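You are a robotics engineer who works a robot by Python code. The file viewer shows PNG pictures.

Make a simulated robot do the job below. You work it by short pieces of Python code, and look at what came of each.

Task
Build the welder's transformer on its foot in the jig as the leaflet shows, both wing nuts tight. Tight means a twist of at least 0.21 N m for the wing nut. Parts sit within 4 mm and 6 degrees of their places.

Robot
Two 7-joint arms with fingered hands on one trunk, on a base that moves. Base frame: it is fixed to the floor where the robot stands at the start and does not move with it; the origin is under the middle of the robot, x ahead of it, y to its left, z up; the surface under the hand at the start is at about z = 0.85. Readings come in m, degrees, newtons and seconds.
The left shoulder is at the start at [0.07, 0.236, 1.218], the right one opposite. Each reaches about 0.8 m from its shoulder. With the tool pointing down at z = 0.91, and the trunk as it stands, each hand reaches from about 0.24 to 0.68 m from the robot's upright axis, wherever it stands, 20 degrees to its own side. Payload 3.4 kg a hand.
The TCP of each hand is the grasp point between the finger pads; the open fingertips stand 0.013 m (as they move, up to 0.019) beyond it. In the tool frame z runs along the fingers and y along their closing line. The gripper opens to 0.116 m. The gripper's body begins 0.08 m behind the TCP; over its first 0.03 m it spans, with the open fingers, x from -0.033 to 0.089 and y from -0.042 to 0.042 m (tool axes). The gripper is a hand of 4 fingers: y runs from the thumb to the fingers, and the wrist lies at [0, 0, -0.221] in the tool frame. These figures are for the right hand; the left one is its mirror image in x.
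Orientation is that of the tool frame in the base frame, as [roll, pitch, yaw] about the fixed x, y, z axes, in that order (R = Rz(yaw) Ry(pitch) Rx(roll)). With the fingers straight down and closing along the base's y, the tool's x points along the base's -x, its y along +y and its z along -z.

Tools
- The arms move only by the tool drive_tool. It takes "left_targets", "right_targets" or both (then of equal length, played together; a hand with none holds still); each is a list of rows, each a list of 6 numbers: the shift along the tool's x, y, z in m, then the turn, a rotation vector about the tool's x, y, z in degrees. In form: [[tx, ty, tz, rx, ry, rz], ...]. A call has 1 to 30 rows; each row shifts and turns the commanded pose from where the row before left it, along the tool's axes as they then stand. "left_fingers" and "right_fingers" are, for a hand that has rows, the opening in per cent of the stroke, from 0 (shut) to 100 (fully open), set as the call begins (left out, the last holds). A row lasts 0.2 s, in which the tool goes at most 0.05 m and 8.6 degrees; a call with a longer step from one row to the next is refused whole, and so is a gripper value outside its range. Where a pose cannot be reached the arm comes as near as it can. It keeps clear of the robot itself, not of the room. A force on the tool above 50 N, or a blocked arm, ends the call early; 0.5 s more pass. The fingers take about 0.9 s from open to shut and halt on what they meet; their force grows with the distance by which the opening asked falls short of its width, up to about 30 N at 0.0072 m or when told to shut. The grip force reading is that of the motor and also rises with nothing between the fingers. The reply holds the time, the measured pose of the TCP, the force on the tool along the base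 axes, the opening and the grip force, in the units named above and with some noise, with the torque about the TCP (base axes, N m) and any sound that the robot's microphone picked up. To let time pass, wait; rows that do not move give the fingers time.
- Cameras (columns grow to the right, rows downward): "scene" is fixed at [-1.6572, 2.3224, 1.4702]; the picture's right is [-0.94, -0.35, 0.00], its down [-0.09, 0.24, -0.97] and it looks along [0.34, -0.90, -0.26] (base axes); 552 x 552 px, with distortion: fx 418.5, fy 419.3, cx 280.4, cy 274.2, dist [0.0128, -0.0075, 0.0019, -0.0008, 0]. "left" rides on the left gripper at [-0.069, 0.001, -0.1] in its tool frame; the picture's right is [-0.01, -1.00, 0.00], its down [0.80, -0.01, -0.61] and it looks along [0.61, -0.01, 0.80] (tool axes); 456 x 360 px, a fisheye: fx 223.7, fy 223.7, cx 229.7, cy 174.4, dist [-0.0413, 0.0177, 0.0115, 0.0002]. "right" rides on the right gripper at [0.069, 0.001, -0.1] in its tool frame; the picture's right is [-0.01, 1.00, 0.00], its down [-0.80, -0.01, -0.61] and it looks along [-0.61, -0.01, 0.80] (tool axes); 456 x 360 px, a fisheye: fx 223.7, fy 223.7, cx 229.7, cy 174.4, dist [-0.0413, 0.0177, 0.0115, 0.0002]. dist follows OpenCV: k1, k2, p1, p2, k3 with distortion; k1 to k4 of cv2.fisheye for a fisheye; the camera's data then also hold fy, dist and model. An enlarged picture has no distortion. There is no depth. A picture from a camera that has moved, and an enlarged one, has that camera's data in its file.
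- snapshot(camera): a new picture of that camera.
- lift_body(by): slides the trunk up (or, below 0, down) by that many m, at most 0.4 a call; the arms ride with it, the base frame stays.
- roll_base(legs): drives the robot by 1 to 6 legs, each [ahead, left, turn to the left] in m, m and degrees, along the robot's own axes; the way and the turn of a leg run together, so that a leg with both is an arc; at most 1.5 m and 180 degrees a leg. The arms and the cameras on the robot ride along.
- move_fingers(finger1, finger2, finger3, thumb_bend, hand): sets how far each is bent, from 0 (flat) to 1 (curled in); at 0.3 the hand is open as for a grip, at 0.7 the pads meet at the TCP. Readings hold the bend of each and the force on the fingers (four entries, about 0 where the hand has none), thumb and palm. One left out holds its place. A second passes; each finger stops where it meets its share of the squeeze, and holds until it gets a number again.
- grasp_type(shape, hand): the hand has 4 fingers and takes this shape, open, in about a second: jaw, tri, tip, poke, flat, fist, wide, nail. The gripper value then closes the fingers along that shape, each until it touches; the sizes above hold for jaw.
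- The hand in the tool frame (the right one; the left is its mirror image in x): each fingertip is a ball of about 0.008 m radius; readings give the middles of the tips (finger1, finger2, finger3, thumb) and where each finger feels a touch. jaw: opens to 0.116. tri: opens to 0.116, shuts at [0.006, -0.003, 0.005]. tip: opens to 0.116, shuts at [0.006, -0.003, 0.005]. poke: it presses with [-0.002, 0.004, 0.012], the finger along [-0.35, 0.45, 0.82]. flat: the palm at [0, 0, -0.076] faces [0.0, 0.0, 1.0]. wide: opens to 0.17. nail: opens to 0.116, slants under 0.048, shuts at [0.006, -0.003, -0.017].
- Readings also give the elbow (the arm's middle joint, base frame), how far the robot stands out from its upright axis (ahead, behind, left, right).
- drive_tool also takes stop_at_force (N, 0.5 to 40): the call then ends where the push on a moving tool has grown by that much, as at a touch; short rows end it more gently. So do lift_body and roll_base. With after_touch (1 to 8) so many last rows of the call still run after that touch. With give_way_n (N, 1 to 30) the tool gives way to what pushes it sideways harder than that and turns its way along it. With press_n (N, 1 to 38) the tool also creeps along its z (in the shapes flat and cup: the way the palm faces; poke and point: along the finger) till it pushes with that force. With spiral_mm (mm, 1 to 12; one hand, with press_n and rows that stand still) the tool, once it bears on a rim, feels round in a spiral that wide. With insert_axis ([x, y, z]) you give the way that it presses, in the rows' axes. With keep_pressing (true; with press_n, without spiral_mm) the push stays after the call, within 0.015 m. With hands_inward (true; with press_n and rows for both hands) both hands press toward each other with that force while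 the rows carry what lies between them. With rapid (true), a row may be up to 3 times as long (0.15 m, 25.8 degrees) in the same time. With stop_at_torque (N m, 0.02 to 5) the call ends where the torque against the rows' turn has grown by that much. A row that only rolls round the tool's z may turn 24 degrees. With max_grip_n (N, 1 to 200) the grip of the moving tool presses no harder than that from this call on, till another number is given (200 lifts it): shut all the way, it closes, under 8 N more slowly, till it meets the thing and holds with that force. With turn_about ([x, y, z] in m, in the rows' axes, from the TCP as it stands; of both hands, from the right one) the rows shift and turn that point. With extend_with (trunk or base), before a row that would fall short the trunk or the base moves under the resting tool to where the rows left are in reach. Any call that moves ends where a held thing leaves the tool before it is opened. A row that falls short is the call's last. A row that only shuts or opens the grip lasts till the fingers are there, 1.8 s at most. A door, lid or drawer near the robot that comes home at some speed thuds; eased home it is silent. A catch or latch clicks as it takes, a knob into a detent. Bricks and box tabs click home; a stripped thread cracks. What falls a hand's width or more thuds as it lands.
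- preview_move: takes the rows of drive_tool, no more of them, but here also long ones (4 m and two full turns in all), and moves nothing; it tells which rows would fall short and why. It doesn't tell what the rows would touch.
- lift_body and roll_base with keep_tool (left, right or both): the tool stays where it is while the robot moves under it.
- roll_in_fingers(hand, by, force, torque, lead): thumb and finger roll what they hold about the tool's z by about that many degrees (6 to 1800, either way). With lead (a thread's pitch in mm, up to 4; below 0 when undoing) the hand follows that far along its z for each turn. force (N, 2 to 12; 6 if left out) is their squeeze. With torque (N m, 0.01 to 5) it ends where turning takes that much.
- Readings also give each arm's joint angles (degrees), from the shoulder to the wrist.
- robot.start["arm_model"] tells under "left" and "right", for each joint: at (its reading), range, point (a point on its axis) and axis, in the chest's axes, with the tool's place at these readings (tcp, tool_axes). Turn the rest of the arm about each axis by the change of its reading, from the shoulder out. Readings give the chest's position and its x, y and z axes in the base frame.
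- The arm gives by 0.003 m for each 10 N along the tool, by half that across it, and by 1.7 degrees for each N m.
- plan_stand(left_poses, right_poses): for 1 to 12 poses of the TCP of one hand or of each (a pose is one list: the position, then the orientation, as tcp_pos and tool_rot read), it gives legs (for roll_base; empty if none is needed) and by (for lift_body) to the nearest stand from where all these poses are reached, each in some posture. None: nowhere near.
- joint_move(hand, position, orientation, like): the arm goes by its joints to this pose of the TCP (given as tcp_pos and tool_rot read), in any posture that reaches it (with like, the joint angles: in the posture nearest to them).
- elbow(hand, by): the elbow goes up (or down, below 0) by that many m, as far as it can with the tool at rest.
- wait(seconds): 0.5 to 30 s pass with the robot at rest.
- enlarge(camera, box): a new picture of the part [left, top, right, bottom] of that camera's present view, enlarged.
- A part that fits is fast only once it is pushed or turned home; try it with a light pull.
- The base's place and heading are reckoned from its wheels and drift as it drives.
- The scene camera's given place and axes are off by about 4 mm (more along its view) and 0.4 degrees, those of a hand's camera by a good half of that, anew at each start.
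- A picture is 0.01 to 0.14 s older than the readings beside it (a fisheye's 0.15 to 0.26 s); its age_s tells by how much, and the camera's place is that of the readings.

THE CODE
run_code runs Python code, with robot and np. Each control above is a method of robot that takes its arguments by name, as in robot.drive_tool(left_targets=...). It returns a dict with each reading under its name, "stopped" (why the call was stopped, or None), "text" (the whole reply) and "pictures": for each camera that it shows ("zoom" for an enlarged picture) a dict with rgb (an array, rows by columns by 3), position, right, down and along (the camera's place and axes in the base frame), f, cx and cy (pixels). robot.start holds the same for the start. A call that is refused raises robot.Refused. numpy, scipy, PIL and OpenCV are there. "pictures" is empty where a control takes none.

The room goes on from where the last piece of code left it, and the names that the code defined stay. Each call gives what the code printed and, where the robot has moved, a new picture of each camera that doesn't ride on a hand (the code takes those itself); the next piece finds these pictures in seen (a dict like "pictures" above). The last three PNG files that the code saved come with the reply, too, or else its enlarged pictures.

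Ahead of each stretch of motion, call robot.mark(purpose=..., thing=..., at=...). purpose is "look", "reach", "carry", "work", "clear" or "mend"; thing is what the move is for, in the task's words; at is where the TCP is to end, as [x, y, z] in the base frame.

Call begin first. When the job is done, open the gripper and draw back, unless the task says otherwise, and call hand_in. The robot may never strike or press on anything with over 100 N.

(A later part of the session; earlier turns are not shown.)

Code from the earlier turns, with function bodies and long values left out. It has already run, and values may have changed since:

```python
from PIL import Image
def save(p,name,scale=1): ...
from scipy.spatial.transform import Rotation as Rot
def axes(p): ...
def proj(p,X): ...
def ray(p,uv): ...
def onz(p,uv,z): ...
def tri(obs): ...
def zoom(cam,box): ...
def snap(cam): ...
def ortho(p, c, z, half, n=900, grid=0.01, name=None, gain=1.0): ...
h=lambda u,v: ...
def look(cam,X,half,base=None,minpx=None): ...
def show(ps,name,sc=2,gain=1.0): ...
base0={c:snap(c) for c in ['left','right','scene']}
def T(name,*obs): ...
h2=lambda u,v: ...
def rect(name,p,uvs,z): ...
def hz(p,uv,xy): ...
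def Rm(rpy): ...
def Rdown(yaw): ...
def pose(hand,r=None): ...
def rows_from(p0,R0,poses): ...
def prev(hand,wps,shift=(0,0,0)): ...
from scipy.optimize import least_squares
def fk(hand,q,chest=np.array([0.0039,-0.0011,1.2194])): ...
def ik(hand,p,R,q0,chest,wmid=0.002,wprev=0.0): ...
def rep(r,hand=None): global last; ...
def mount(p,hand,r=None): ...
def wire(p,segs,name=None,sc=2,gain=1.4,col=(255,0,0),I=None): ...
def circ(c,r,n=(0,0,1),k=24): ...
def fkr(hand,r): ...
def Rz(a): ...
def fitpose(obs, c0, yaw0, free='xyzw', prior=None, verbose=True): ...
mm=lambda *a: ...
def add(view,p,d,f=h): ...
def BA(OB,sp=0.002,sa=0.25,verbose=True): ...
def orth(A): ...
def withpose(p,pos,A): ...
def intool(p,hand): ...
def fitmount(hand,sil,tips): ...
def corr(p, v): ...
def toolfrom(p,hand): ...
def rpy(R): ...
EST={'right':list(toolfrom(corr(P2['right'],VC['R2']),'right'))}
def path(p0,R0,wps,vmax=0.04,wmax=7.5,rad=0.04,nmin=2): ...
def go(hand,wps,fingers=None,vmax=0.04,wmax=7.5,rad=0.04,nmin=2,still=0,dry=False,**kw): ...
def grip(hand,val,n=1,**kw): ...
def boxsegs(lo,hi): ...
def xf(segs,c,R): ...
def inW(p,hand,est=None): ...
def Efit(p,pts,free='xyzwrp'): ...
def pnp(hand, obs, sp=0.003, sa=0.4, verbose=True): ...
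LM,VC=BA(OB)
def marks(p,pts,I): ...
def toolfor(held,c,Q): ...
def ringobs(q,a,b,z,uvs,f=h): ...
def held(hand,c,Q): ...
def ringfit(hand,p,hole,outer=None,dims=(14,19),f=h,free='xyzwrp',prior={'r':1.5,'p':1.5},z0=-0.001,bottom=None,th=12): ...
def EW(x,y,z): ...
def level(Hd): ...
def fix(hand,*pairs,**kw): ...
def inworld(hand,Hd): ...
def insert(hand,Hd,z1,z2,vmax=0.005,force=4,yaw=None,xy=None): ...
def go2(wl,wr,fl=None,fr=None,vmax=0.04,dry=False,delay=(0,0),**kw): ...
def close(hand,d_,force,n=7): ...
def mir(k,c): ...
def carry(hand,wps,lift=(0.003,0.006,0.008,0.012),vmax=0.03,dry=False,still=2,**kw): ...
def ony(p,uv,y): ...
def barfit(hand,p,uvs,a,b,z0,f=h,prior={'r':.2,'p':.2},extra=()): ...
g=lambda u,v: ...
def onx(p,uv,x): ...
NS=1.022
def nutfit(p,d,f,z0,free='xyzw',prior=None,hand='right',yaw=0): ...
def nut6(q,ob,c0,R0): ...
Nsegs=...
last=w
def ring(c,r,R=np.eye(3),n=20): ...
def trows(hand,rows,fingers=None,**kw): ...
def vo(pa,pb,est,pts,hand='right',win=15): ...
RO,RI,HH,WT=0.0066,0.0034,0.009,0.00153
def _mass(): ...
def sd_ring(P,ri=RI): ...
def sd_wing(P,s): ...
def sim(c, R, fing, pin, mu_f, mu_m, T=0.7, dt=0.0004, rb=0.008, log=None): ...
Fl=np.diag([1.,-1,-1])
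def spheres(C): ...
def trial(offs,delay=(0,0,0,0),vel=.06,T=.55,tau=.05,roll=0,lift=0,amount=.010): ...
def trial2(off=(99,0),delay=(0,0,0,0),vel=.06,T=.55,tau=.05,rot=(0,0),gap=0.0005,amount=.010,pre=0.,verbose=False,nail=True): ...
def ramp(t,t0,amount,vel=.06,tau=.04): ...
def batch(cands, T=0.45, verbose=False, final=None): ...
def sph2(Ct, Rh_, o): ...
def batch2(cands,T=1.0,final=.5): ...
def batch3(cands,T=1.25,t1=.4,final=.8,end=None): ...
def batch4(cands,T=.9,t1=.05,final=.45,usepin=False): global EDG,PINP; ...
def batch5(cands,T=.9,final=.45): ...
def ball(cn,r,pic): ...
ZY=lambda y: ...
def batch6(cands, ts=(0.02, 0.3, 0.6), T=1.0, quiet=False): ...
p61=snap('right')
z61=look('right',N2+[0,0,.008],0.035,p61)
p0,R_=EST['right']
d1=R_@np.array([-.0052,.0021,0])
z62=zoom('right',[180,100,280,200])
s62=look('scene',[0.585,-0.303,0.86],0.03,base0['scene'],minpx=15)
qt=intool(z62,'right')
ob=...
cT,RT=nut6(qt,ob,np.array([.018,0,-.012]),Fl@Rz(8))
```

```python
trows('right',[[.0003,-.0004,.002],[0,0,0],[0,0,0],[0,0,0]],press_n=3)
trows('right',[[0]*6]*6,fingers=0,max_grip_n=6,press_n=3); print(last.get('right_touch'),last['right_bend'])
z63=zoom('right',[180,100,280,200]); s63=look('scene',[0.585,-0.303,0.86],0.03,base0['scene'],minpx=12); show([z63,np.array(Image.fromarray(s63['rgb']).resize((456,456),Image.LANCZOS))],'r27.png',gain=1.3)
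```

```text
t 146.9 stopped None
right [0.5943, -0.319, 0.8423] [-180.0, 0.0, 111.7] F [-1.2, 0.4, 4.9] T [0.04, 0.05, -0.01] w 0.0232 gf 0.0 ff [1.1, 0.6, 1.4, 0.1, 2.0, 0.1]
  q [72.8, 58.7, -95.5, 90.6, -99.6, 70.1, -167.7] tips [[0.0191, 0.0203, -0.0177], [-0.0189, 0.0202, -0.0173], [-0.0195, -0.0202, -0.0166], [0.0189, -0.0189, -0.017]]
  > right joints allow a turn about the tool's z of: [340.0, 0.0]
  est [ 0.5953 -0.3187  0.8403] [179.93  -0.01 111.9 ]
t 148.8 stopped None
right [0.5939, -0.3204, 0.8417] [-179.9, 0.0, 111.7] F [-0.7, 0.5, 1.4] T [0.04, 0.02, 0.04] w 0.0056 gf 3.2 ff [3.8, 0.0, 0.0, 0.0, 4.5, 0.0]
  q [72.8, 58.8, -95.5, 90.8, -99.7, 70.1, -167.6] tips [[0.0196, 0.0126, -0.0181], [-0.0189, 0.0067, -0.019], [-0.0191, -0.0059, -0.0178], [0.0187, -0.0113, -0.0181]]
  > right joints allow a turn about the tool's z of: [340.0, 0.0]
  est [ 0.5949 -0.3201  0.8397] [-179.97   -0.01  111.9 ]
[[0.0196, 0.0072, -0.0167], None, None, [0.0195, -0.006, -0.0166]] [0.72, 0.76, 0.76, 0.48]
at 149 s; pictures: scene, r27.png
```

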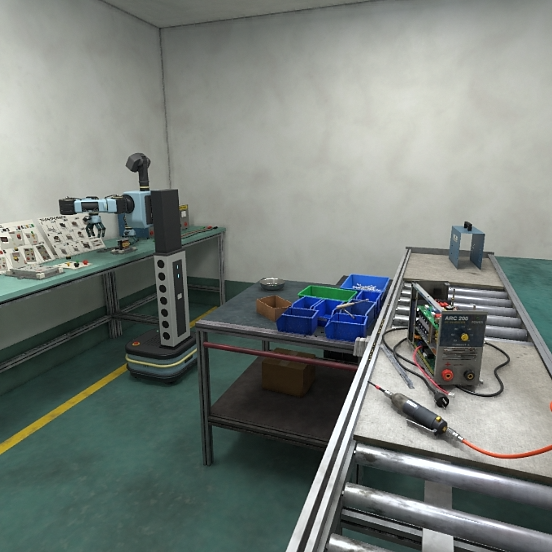

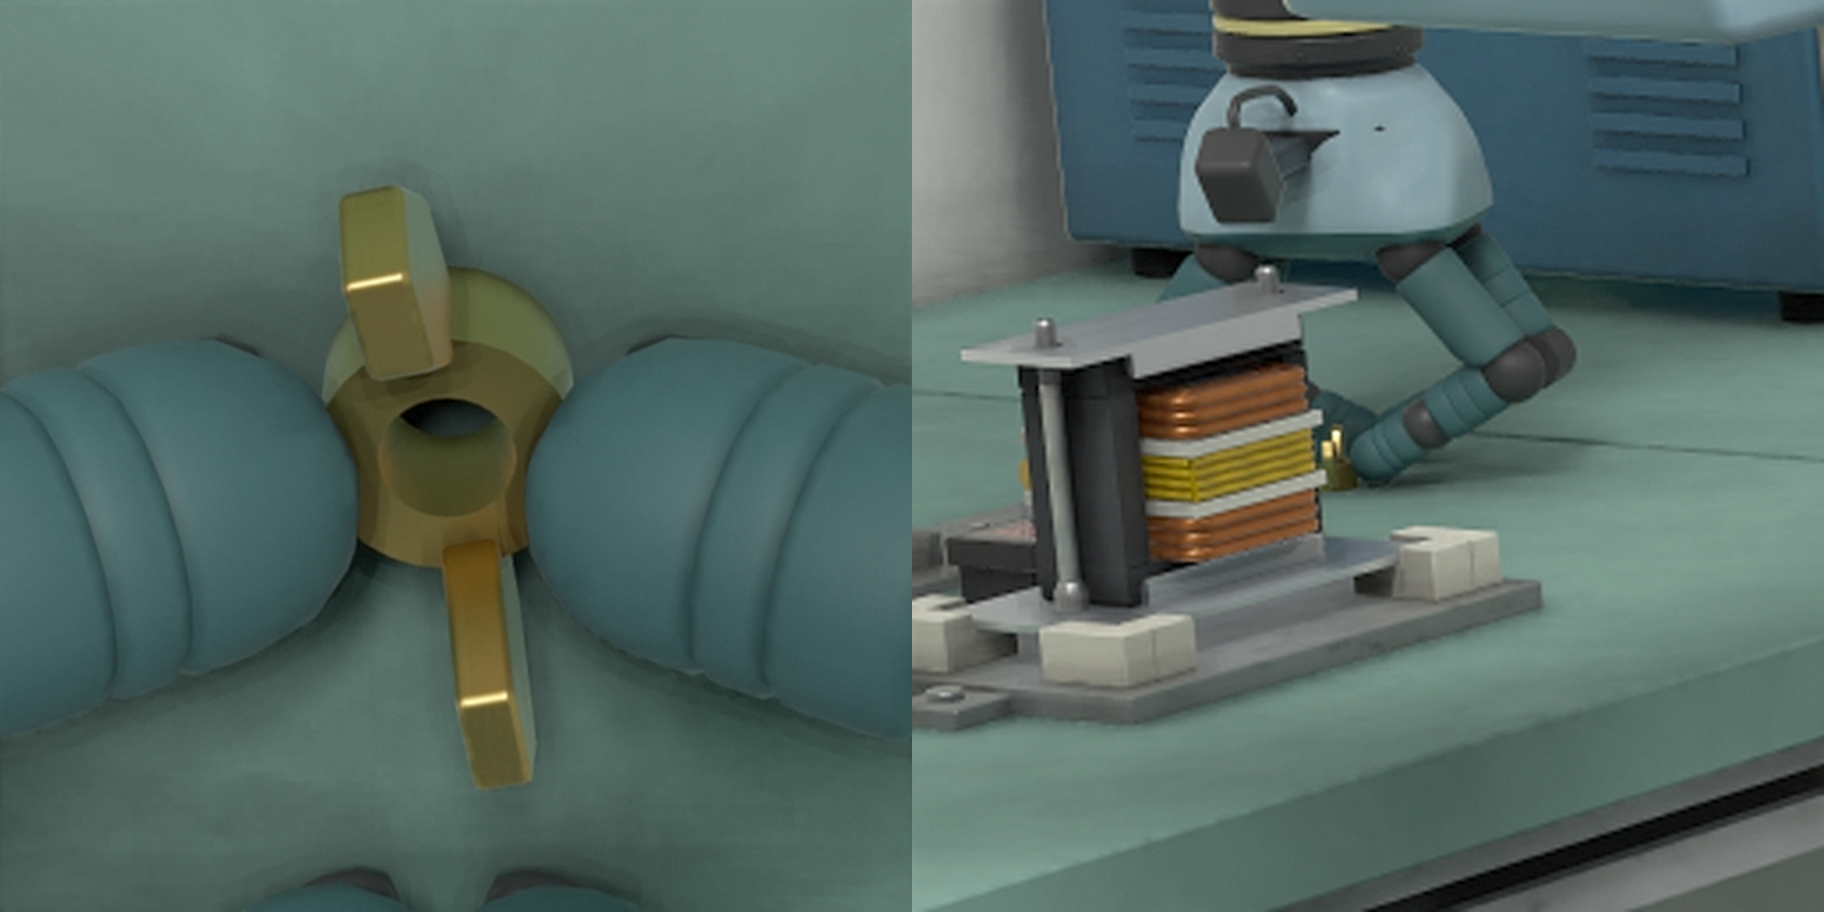

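```python
robot.mark(purpose='carry',thing='wing nut',at=[0.473,-0.147,0.945])
trows('right',[[0,0,-.002],[0,0,-.004],[0,0,-.006],[0,0,0],[0,0,0]]); print(last.get('right_touch'))
z64=zoom('right',[180,100,280,200]); p64=snap('right'); show([z64,p64],'r28.png',gain=1.3)
```

```text
t 150.3 stopped stopped in row 5 (right hand): the held thing left the tool; the commanded pose is now the measured one
right [0.5945, -0.3202, 0.8528] [-179.9, 0.0, 111.7] F [-0.5, -0.8, -0.5] T [-0.02, -0.01, 0.01] w 0.0 gf 3.8 ff [0.1, 0.0, 0.0, 0.0, 0.0, 0.0]
  q [73.8, 59.6, -95.0, 92.1, -99.3, 71.6, -167.4] tips [[0.0186, 0.0064, -0.0161], [-0.019, 0.006, -0.016], [-0.0183, -0.0064, -0.0161], [0.0192, -0.0072, -0.0171]]
  > right joints allow a turn about the tool's z of: [340.0, 0.0]
  > stopped in row 5 (right hand): the held thing left the tool; the commanded pose is now the measured one
  est [ 0.5955 -0.3199  0.8508] [-179.97   -0.01  111.9 ]
None
at 150 s; pictures: scene, r28.png
```

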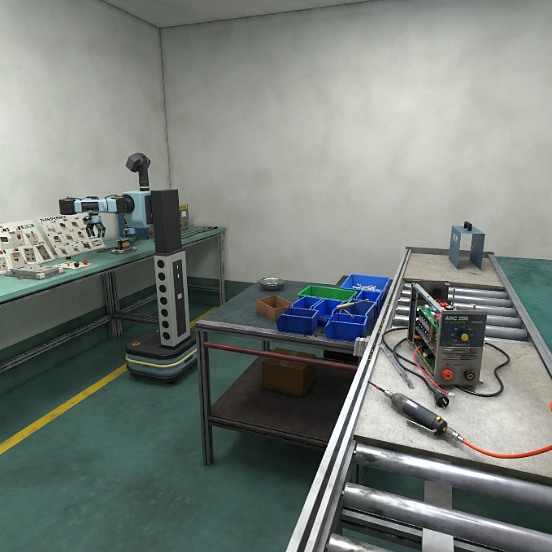

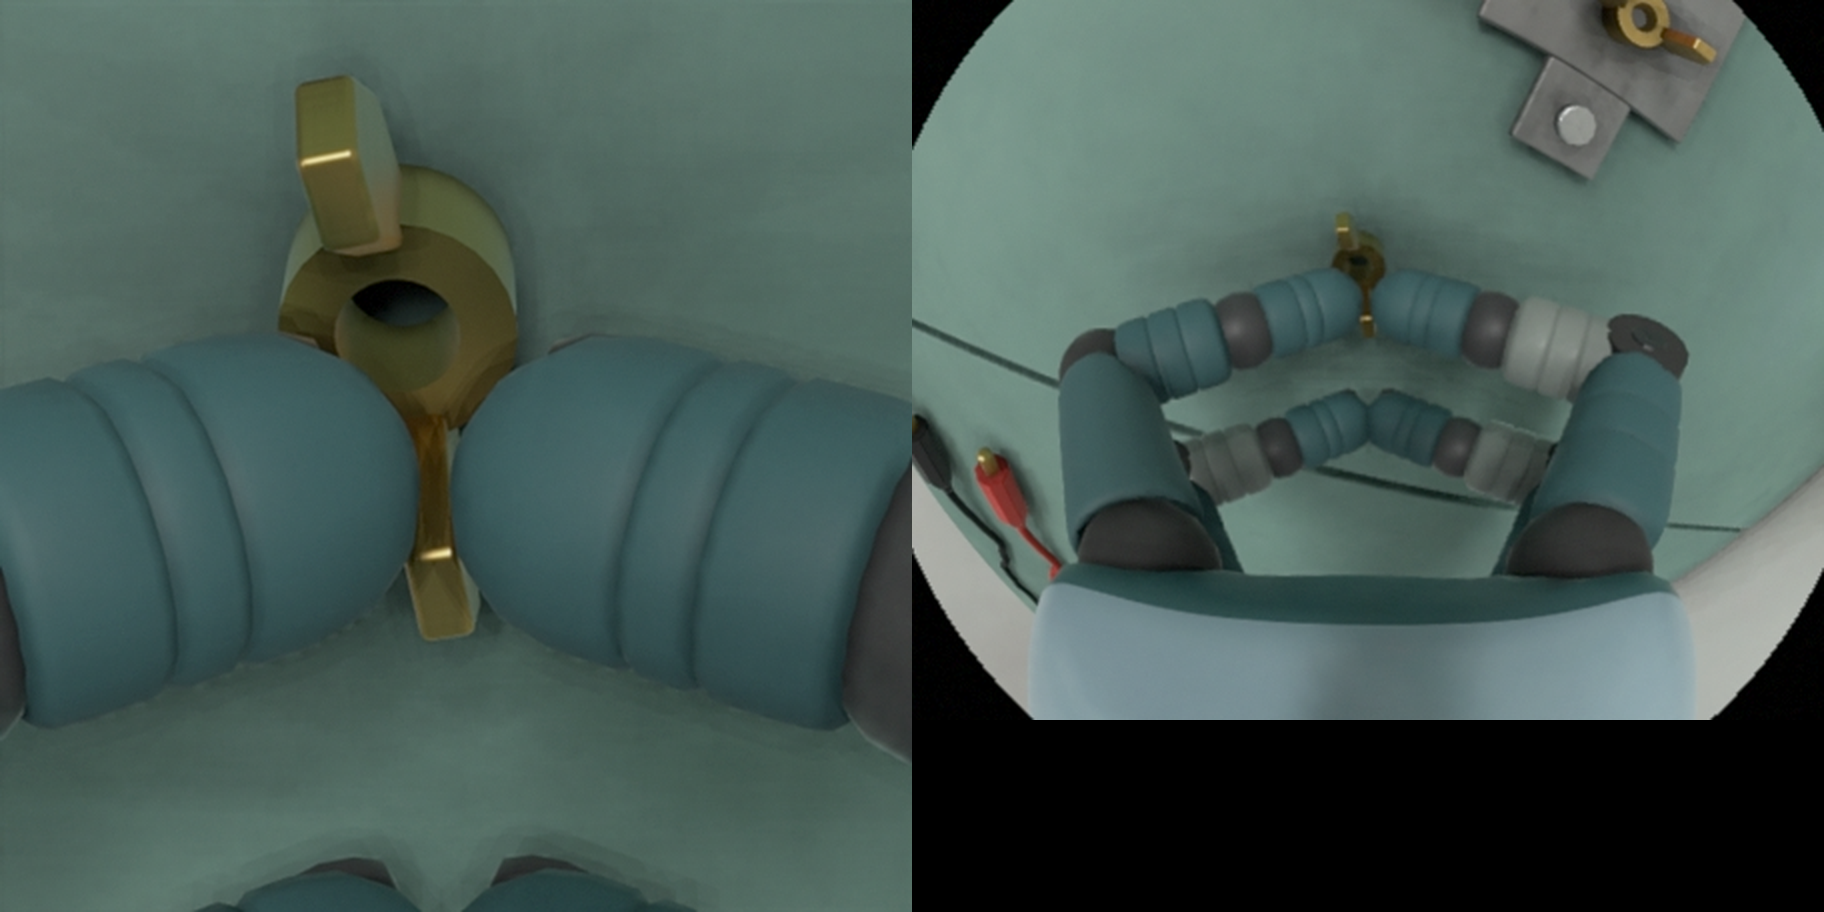

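```python
qt=intool(z64,'right')
ob=[((0,0,0),h(398,335)),((13.8,0,9.0),h(326,157)),((9,0,8.2),h(347,251)),((-13.8,0,9.0),h(447,638)),((-9,0,8.2),h(433,556)),((15.8,0,4.4),h(322,81)),((-5.3,0,0),h(424,420))]
cT,RT=nut6(qt,ob,np.array([.018,0,-.006]),Fl@Rz(10)); print(cT*1000,RT)
wire(qt,xf(Nsegs,cT,RT)+sum([ball(np.array(t),.008,qt) for t in [(.0188,.0088,-.0165),(.0188,-.0088,-.0165)]],[]),'r29.png')
PW=cT+RT@np.array([.0117,0,.004]); print(PW*1000)
```

```text
res [0.14 0.15 0.22 0.1  0.15 0.03 0.13]
[20.4886 -1.9123 -3.8989] [[ 0.9799 -0.1996 -0.003 ]
 [-0.1996 -0.9795 -0.0286]
 [ 0.0028  0.0286 -0.9996]]
[31.941  -4.3624 -7.865 ]
at 150 s; pictures: r29.png
```

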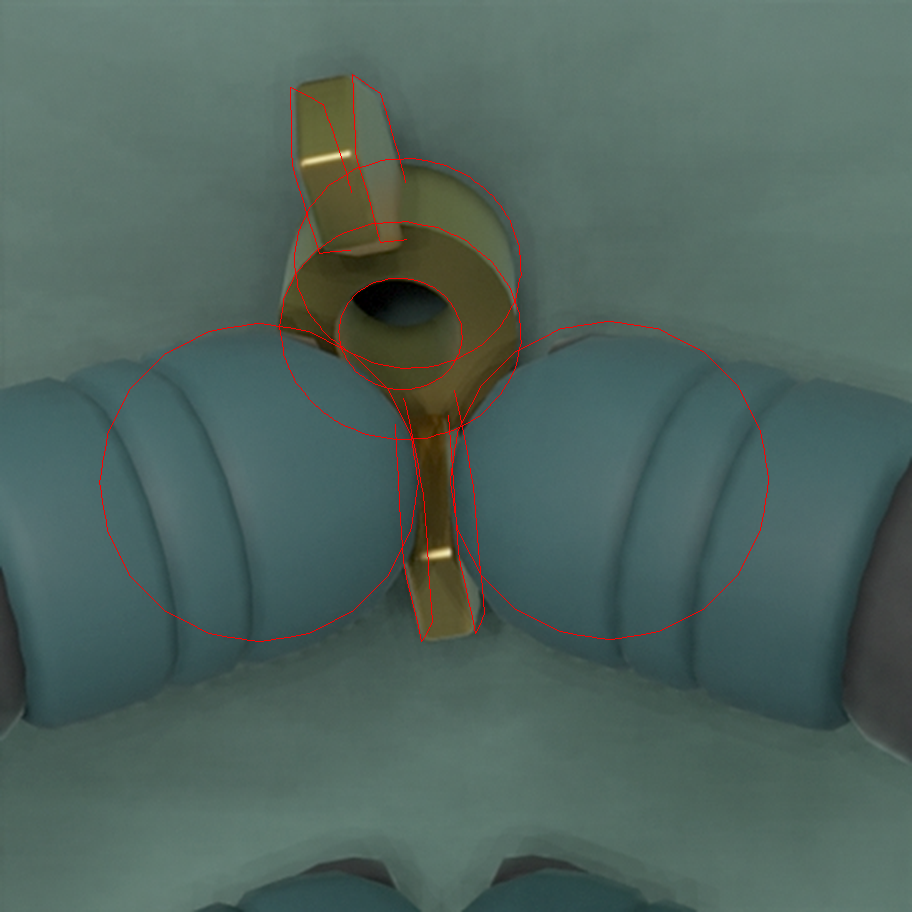

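```python
z65=zoom('right',[180,100,280,200]); qt=intool(z65,'right')
wire(qt,xf(Nsegs,cT,RT)+sum([ball(np.array(t),.008,qt) for t in [(.0188,.0065,-.0170),(.0188,-.0065,-.0170)]],[]),'r30.png')
```

```text
at 150 s; pictures: r30.png
```

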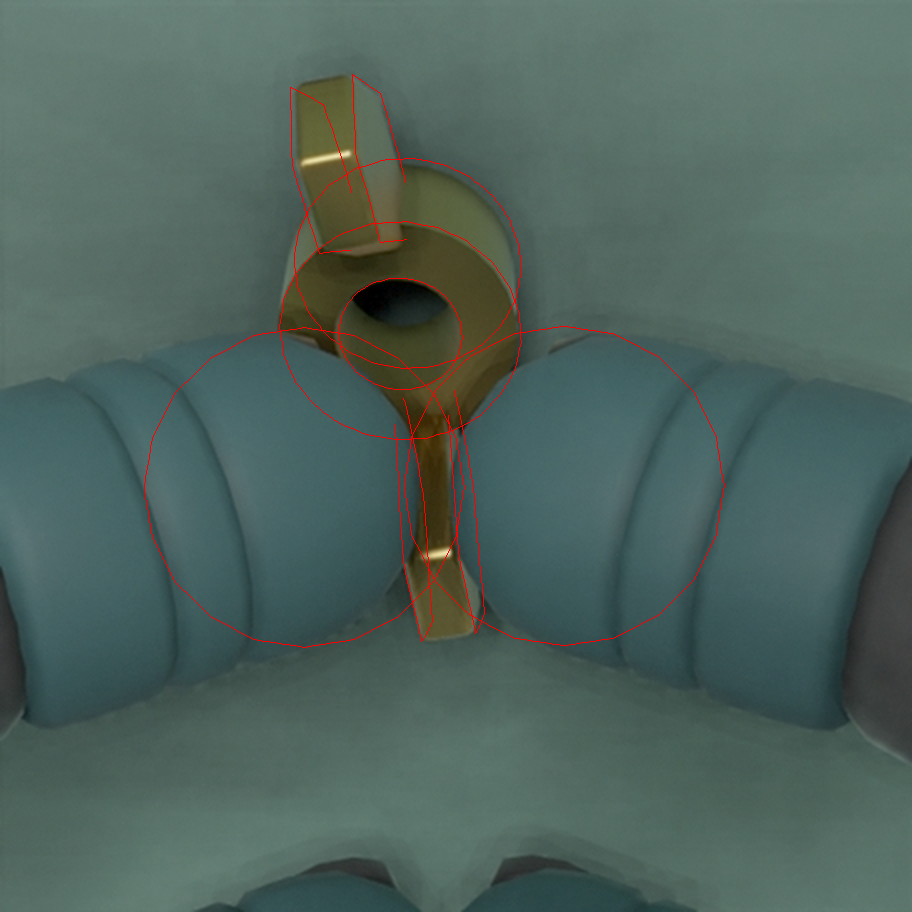

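```python
p0,R_=EST['right']; PWw=p0+R_@PW; R1_=Rz(3)@R_; pe=PWw-R1_@np.array([.0188,0,-.017]); d=pe-p0
ps=[(p0+d*np.array([a,a,b]),Rz(3*a)@R_) for a,b in ((.05,0),(.4,.1),(.8,.45),(1,.85),(1,1))]
robot.mark(purpose='mend',thing='wing nut',at=[float(v) for v in pe])
trows('right',rows_from(p0,R_,ps)+[[0]*6]*2,fingers=14)
z66=zoom('right',[180,115,280,215]); qt=intool(z66,'right')
t_,R1_=EST['right']; cP=R1_.T@(p0+R_@cT-t_); RP=R1_.T@R_@RT
wire(qt,xf(Nsegs,cP,RP),'r31.png')
```

```text
t 151.9 stopped None
right [0.5867, -0.3095, 0.8439] [-179.7, 0.0, 114.6] F [0.1, -0.5, 0.0] T [-0.02, 0.01, 0.01] w 0.0158 gf 0.1 ff [0.2, 0.0, 0.0, 0.1, 0.0, 0.0]
  q [72.8, 59.2, -95.6, 93.8, -100.6, 70.6, -167.7] tips [[0.0189, 0.0162, -0.0161], [-0.0196, 0.016, -0.0169], [-0.0186, -0.0159, -0.0166], [0.0188, -0.0159, -0.0172]]
  > right joints allow a turn about the tool's z of: [340.0, 0.0]
  est [ 0.5874 -0.309   0.8417] [-179.97   -0.01  114.9 ]
at 152 s; pictures: scene, r31.png
```

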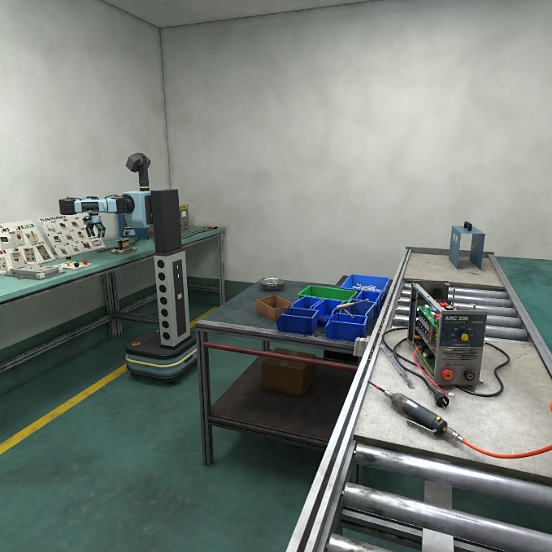

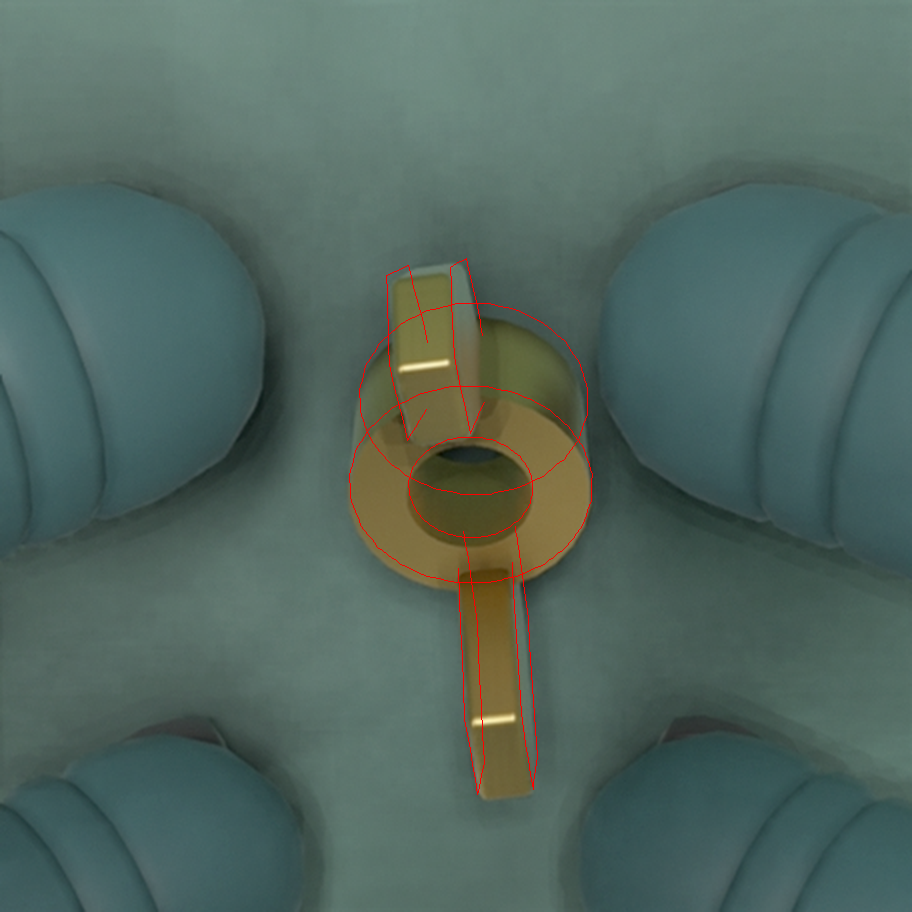

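```python
trows('right',[[-.0003,0,0]]+[[0]*6]*8,fingers=0,max_grip_n=7); print(last.get('right_touch'),last['right_bend'])
z67=zoom('right',[180,115,280,215]); qt=intool(z67,'right'); show([z67],'r32.png',gain=1.3)
```

```text
t 154.3 stopped None
right [0.5866, -0.3112, 0.8439] [-179.7, 0.0, 114.5] F [-0.1, 0.4, 0.7] T [-0.04, -0.01, -0.01] w 0.0003 gf 7.1 ff [6.6, 0.0, 0.0, 0.0, 6.6, 0.0]
  q [72.8, 59.3, -95.6, 93.7, -100.6, 70.6, -167.8] tips [[0.0181, 0.0081, -0.0175], [-0.0195, 0.0056, -0.0188], [-0.0187, -0.0057, -0.0195], [0.0192, -0.0062, -0.0167]]
  > right joints allow a turn about the tool's z of: [340.0, 0.0]
  est [ 0.5875 -0.3092  0.8417] [-179.97   -0.01  114.9 ]
[[0.018, 0.0023, -0.0183], None, None, [0.0191, -0.0014, -0.017]] [0.75, 0.77, 0.77, 0.54]
at 154 s; pictures: scene, r32.png
```

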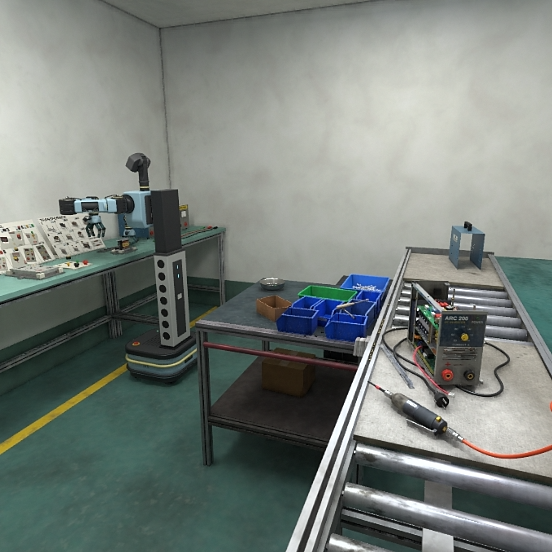

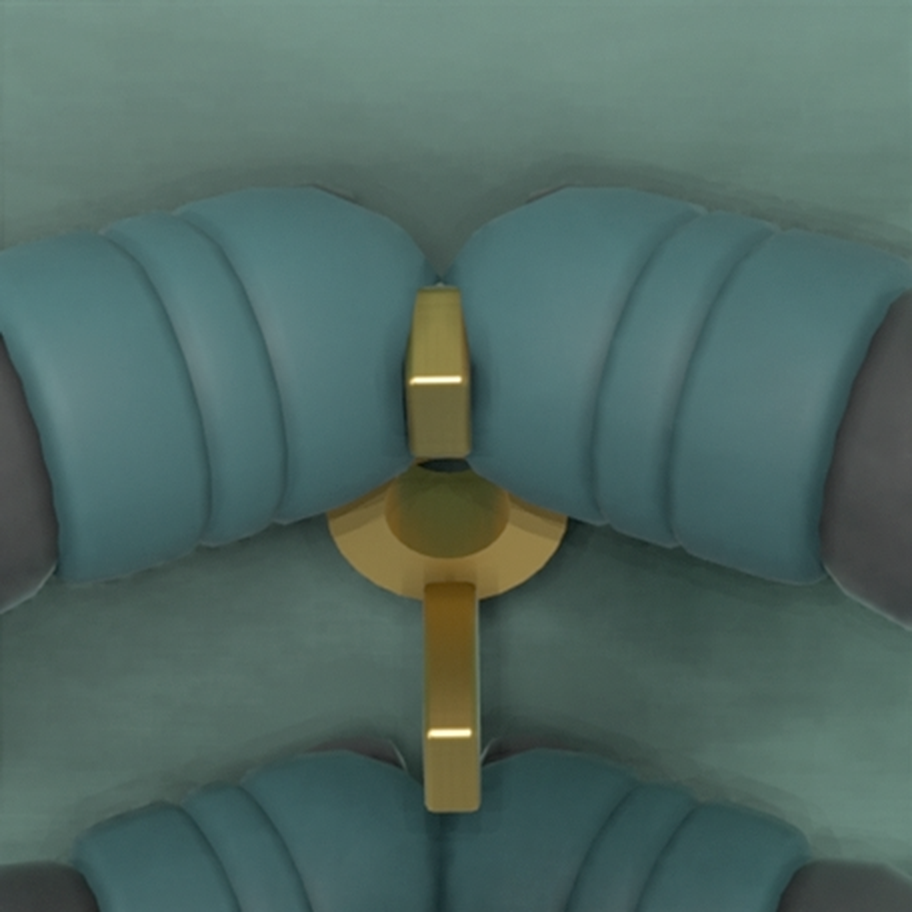

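```python
robot.mark(purpose='carry',thing='wing nut',at=[0.467,-0.138,0.945])
trows('right',[[0,0,-.002],[0,0,-.004],[0,0,-.006],[0,0,0],[0,0,0]]); print(last.get('right_touch'))
z68=zoom('right',[180,115,280,215]); p68=snap('right'); show([z68,p68],'r33.png',gain=1.3)
```

```text
t 155.4 stopped None
right [0.5862, -0.31, 0.8549] [-179.8, -0.1, 114.6] F [-0.3, -0.7, -0.3] T [-0.03, 0.0, 0.0] w 0.0003 gf 7.0 ff [6.4, 0.1, 0.0, 0.0, 6.5, 0.0]
  q [73.8, 60.0, -95.0, 95.0, -100.1, 72.0, -167.7] tips [[0.0181, 0.0081, -0.0175], [-0.0195, 0.0056, -0.0188], [-0.0187, -0.0057, -0.0195], [0.0192, -0.0062, -0.0167]]
  > right joints allow a turn about the tool's z of: [340.0, 0.0]
  est [ 0.5876 -0.3092  0.8537] [-179.97   -0.01  114.9 ]
[[0.0183, 0.0022, -0.0179], None, None, [0.0187, -0.0008, -0.0171]]
at 155 s; pictures: scene, r33.png
```

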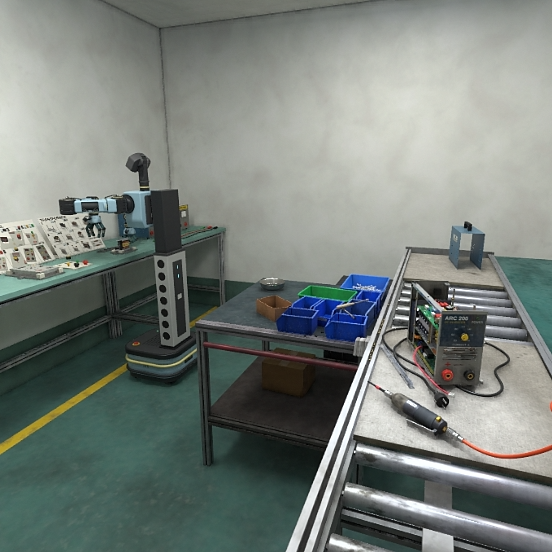

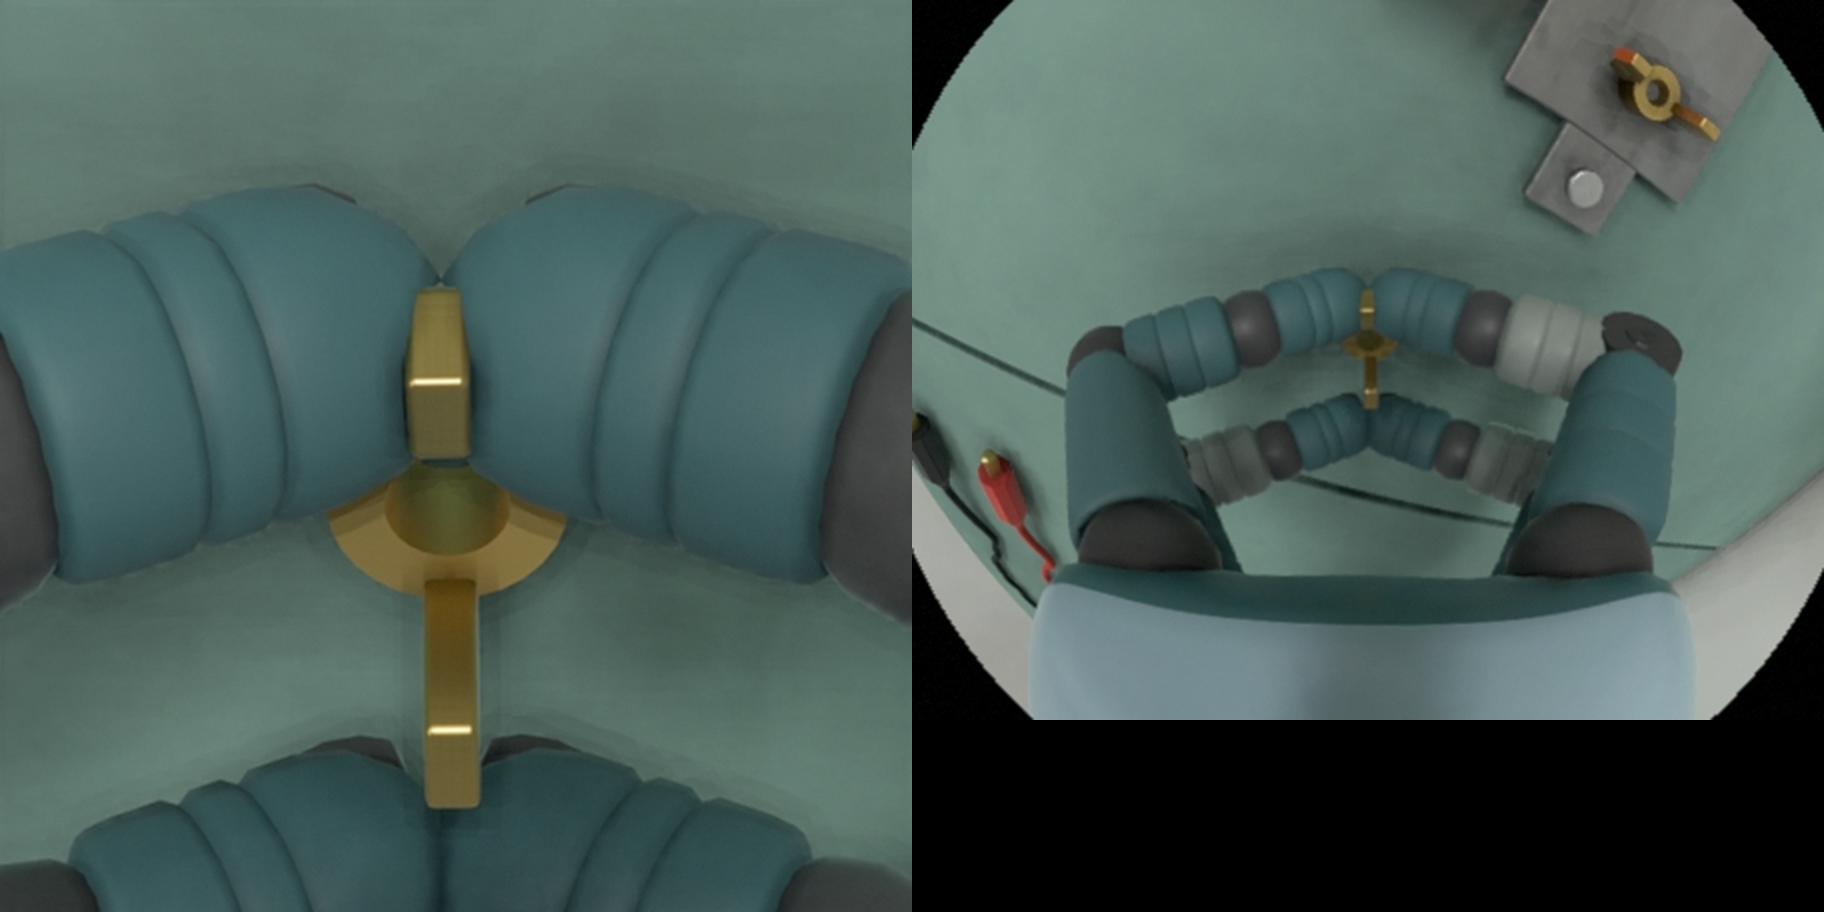

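```python
def nfit(zp,pts,c0=(.007,0,-.013),yaw=0):
    M={'hub':(0,0,0),'nt':(13.8,0,9.0),'ni':(9,0,8.2),'ft':(-13.8,0,9.0),'fi':(-9,0,8.2),'nw':(15.8,0,4.4),'fh':(-5.3,0,0),'nh':(5.3,0,0),'bf':(-3.35,0,0),'L':(0,6.5,0),'R':(0,-6.5,0),'fw':(-15.8,0,4.4)}
    q=intool(zp,'right'); c,R=nut6(q,[(M[k],h(*v)) for k,v in pts.items()],np.array(c0),Fl@Rz(yaw))
    print('top',(c*1000).round(2),'axis',R[:,2].round(3),'wing',R[:,0].round(3),'mouth',((c-R[:,2]*HH)*1000).round(2)); return c,R
cH,RH_=nfit(z68,dict(hub=(447,509),nt=(436,381),ni=(440,457),ft=(453,805),fi=(450,730),nw=(438,290),fh=(451,582),bf=(448,555),L=(329,512),R=(567,508)))
wire(intool(z68,'right'),xf(Nsegs,cH,RH_),'r34.png')
fix('right',(p68,{'rk+-':(1677,204),'rk--':(1505,79),'nut1':(1657,92)},h2),sa=0.1)
mouthT=cH-RH_[:,2]*HH
def overstud(S,yaw,dz): 
    R=Rdown(yaw); return S+[0,0,dz]-R@mouthT
T1=overstud(LM['studB'],515,.014)
wps=[((0.582,-0.295,0.92),478,.03),((0.535,-0.20,0.982),492,.05),((T1[0],T1[1],0.978),515,.012),(T1,515)]
carry('right',wps,lift=(.006,.012),vmax=.03,dry=True)
```

```text
res [0.08 0.05 0.07 0.04 0.06 0.2  0.12 0.1  0.14 0.13]
top [  4.77   0.56 -11.45] axis [ 0.011 -0.011 -1.   ] wing [ 1.    -0.021  0.012] mouth [ 4.67  0.66 -2.45]
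pnp corr [ 0.06 -1.75 -0.85  0.01  0.03 -0.05] res [0.3  0.07 0.32]
 tool [ 0.5876 -0.311   0.8528] [-179.95   -0.03  114.86]
18 every row is in reach
[[ 0.5876 -0.311   0.8588]
 [ 0.5876 -0.311   0.8708]
 [ 0.586  -0.3063  0.8853]
 [ 0.582  -0.296   0.9106]
 [ 0.5738 -0.2785  0.9303]
 [ 0.5633 -0.2572  0.9447]
 [ 0.5526 -0.2356  0.9586]
 [ 0.5416 -0.213   0.9702]
 [ 0.5301 -0.1889  0.9777]
 [ 0.5185 -0.1639  0.9808]
 [ 0.507  -0.1386  0.9804]
 [ 0.4954 -0.1134  0.9798]
 [ 0.4839 -0.0881  0.9791]
 [ 0.4724 -0.0629  0.9784]
 [ 0.4646 -0.0459  0.9725]
 [ 0.4645 -0.0456  0.9614]]
at 155 s; pictures: scene, r34.png
```

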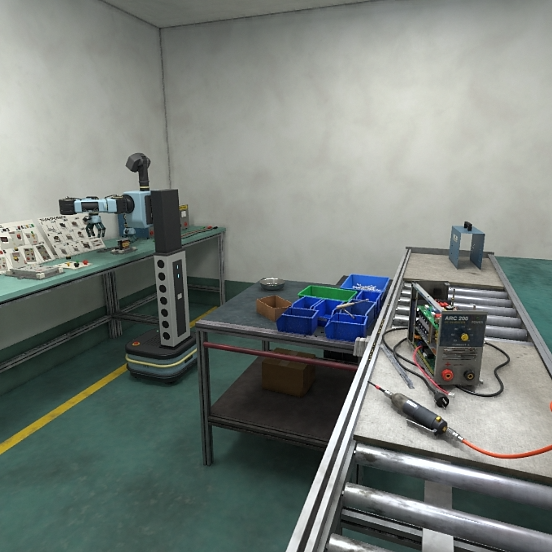

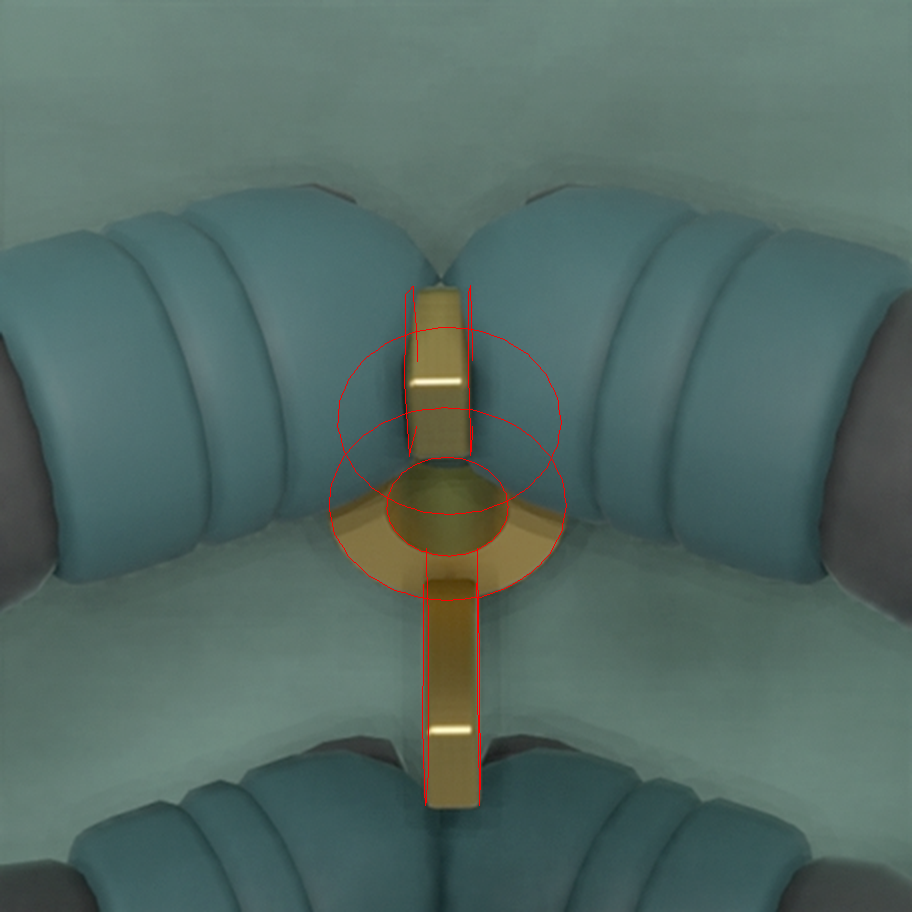

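```python
c66,R66=nfit(z66,dict(hub=(471,496),nt=(423,367),ni=(436,441),ft=(507,797),fi=(493,720),nw=(422,277),fh=(484,570),bf=(478,546),L=(350,508),R=(591,486)),yaw=8)
def nfit2(zp,pts,zfix=None,upright=False):
    M={'hub':(0,0,0),'nt':(13.8,0,9.0),'ni':(9,0,8.2),'ft':(-13.8,0,9.0),'fi':(-9,0,8.2),'nw':(15.8,0,4.4),'fh':(-5.3,0,0),'bf':(-3.35,0,0),'hf':(-6.5,0,0)}
    q=intool(zp,'right')
    def PR(x): return x[:3]/1000,Rot.from_rotvec(np.radians(x[3:])).as_matrix()@Fl
    def f(x):
        c,R=PR(x); r=[1000*np.cross(c+R@(NS*mm(*M[k]))-q['position'],ray(q,h(*v))) for k,v in pts.items()]
        return np.r_[np.concatenate(r),(x[3:5]*(1 if upright else .01)),0 if zfix is None else (x[2]-zfix)*5]
    s=least_squares(f,np.array([6,0,-13,0,0,0.])); print(s.x.round(2),'cost',round(s.cost,3)); return PR(s.x)
P67=dict(nt=(436,380),ni=(440,457),ft=(453,810),fi=(449,733),nw=(438,290),fh=(450,585),bf=(448,558))
P68=dict(nt=(436,381),ni=(440,457),ft=(453,805),fi=(450,730),nw=(438,290),fh=(451,582),bf=(448,555))
P66=dict(nt=(423,367),ni=(436,441),ft=(507,797),fi=(493,720),nw=(422,277),fh=(484,570),bf=(478,546))
P62=dict(nt=(366,272),ni=(386,365),ft=(464,768),fi=(452,685),nw=(363,184),fh=(443,534))
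for zp,P in ((z62,P62),(z66,P66),(z67,P67),(z68,P68)): nfit2(zp,P,upright=True)
nfit2(z67,P67,zfix=-13.5); nfit2(z68,P68,zfix=-13.3)
```

```text
res [0.05 0.07 0.18 0.13 0.09 0.14 0.15 0.1  0.09 0.22]
top [  6.39   1.82 -12.53] axis [ 0.012 -0.026 -1.   ] wing [ 0.989 -0.146  0.015] mouth [ 6.28  2.06 -3.53]
[ 19.2   -0.57 -13.59  -0.03  -0.01  -8.61] cost 0.024
[  7.07   1.69 -13.3   -0.03  -0.02  -8.44] cost 0.076
[  6.05   0.49 -13.13  -0.02  -0.02  -1.1 ] cost 0.024
[  5.45   0.5  -12.18  -0.02   0.    -1.18] cost 0.024
[  6.34   0.55 -13.5   -0.56   0.1   -1.08] cost 0.024
[  6.38   0.57 -13.3   -0.65   0.81  -1.13] cost 0.031
at 155 s; pictures: none, as the robot has not moved
```

```python
mouthT=np.array([.00635,.0006,-.0043])
T1=overstud(LM['studB'],515,.013)
robot.mark(purpose='carry',thing='wing nut',at=[float(v) for v in overstud(LM['studB'],515,0)])
wps=[((0.582,-0.295,0.92),478,.03),((0.535,-0.20,0.982),492,.05),((T1[0],T1[1],0.978),515,.012),(T1,515)]
carry('right',wps,lift=(.006,.012),vmax=.03); print(last.get('right_touch'))
z69=zoom('right',[180,115,280,215]); p69=snap('right'); show([z69,p69],'r35.png',gain=1.3)
l69=look('left',LM['studB']+[0,0,.008],0.03); s69=look('scene',LM['studB']+[0,0,.008],0.03,base0['scene'],minpx=12); show([l69,np.array(Image.fromarray(s69['rgb']).resize((456,456),Image.LANCZOS))],'r36.png',gain=1.3)
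```

```text
t 159.1 stopped None
right [0.4657, -0.0439, 0.9607] [-179.9, -0.2, 155.0] F [0.4, 0.2, -1.5] T [0.03, 0.0, 0.01] w 0.0003 gf 6.7 ff [6.3, 0.0, 0.0, 0.0, 6.3, 0.0]
  q [83.4, 29.8, -91.5, 119.5, -97.4, 88.7, -155.1] tips [[0.0181, 0.0081, -0.0175], [-0.0195, 0.0056, -0.0188], [-0.0187, -0.0057, -0.0195], [0.0192, -0.0062, -0.0167]]
  > right joints allow a turn about the tool's z of: [330.0, -10.0]
[[0.0185, 0.0018, -0.0171], None, None, [0.0192, -0.0013, -0.017]]
at 159 s; pictures: scene, r35.png, r36.png
```

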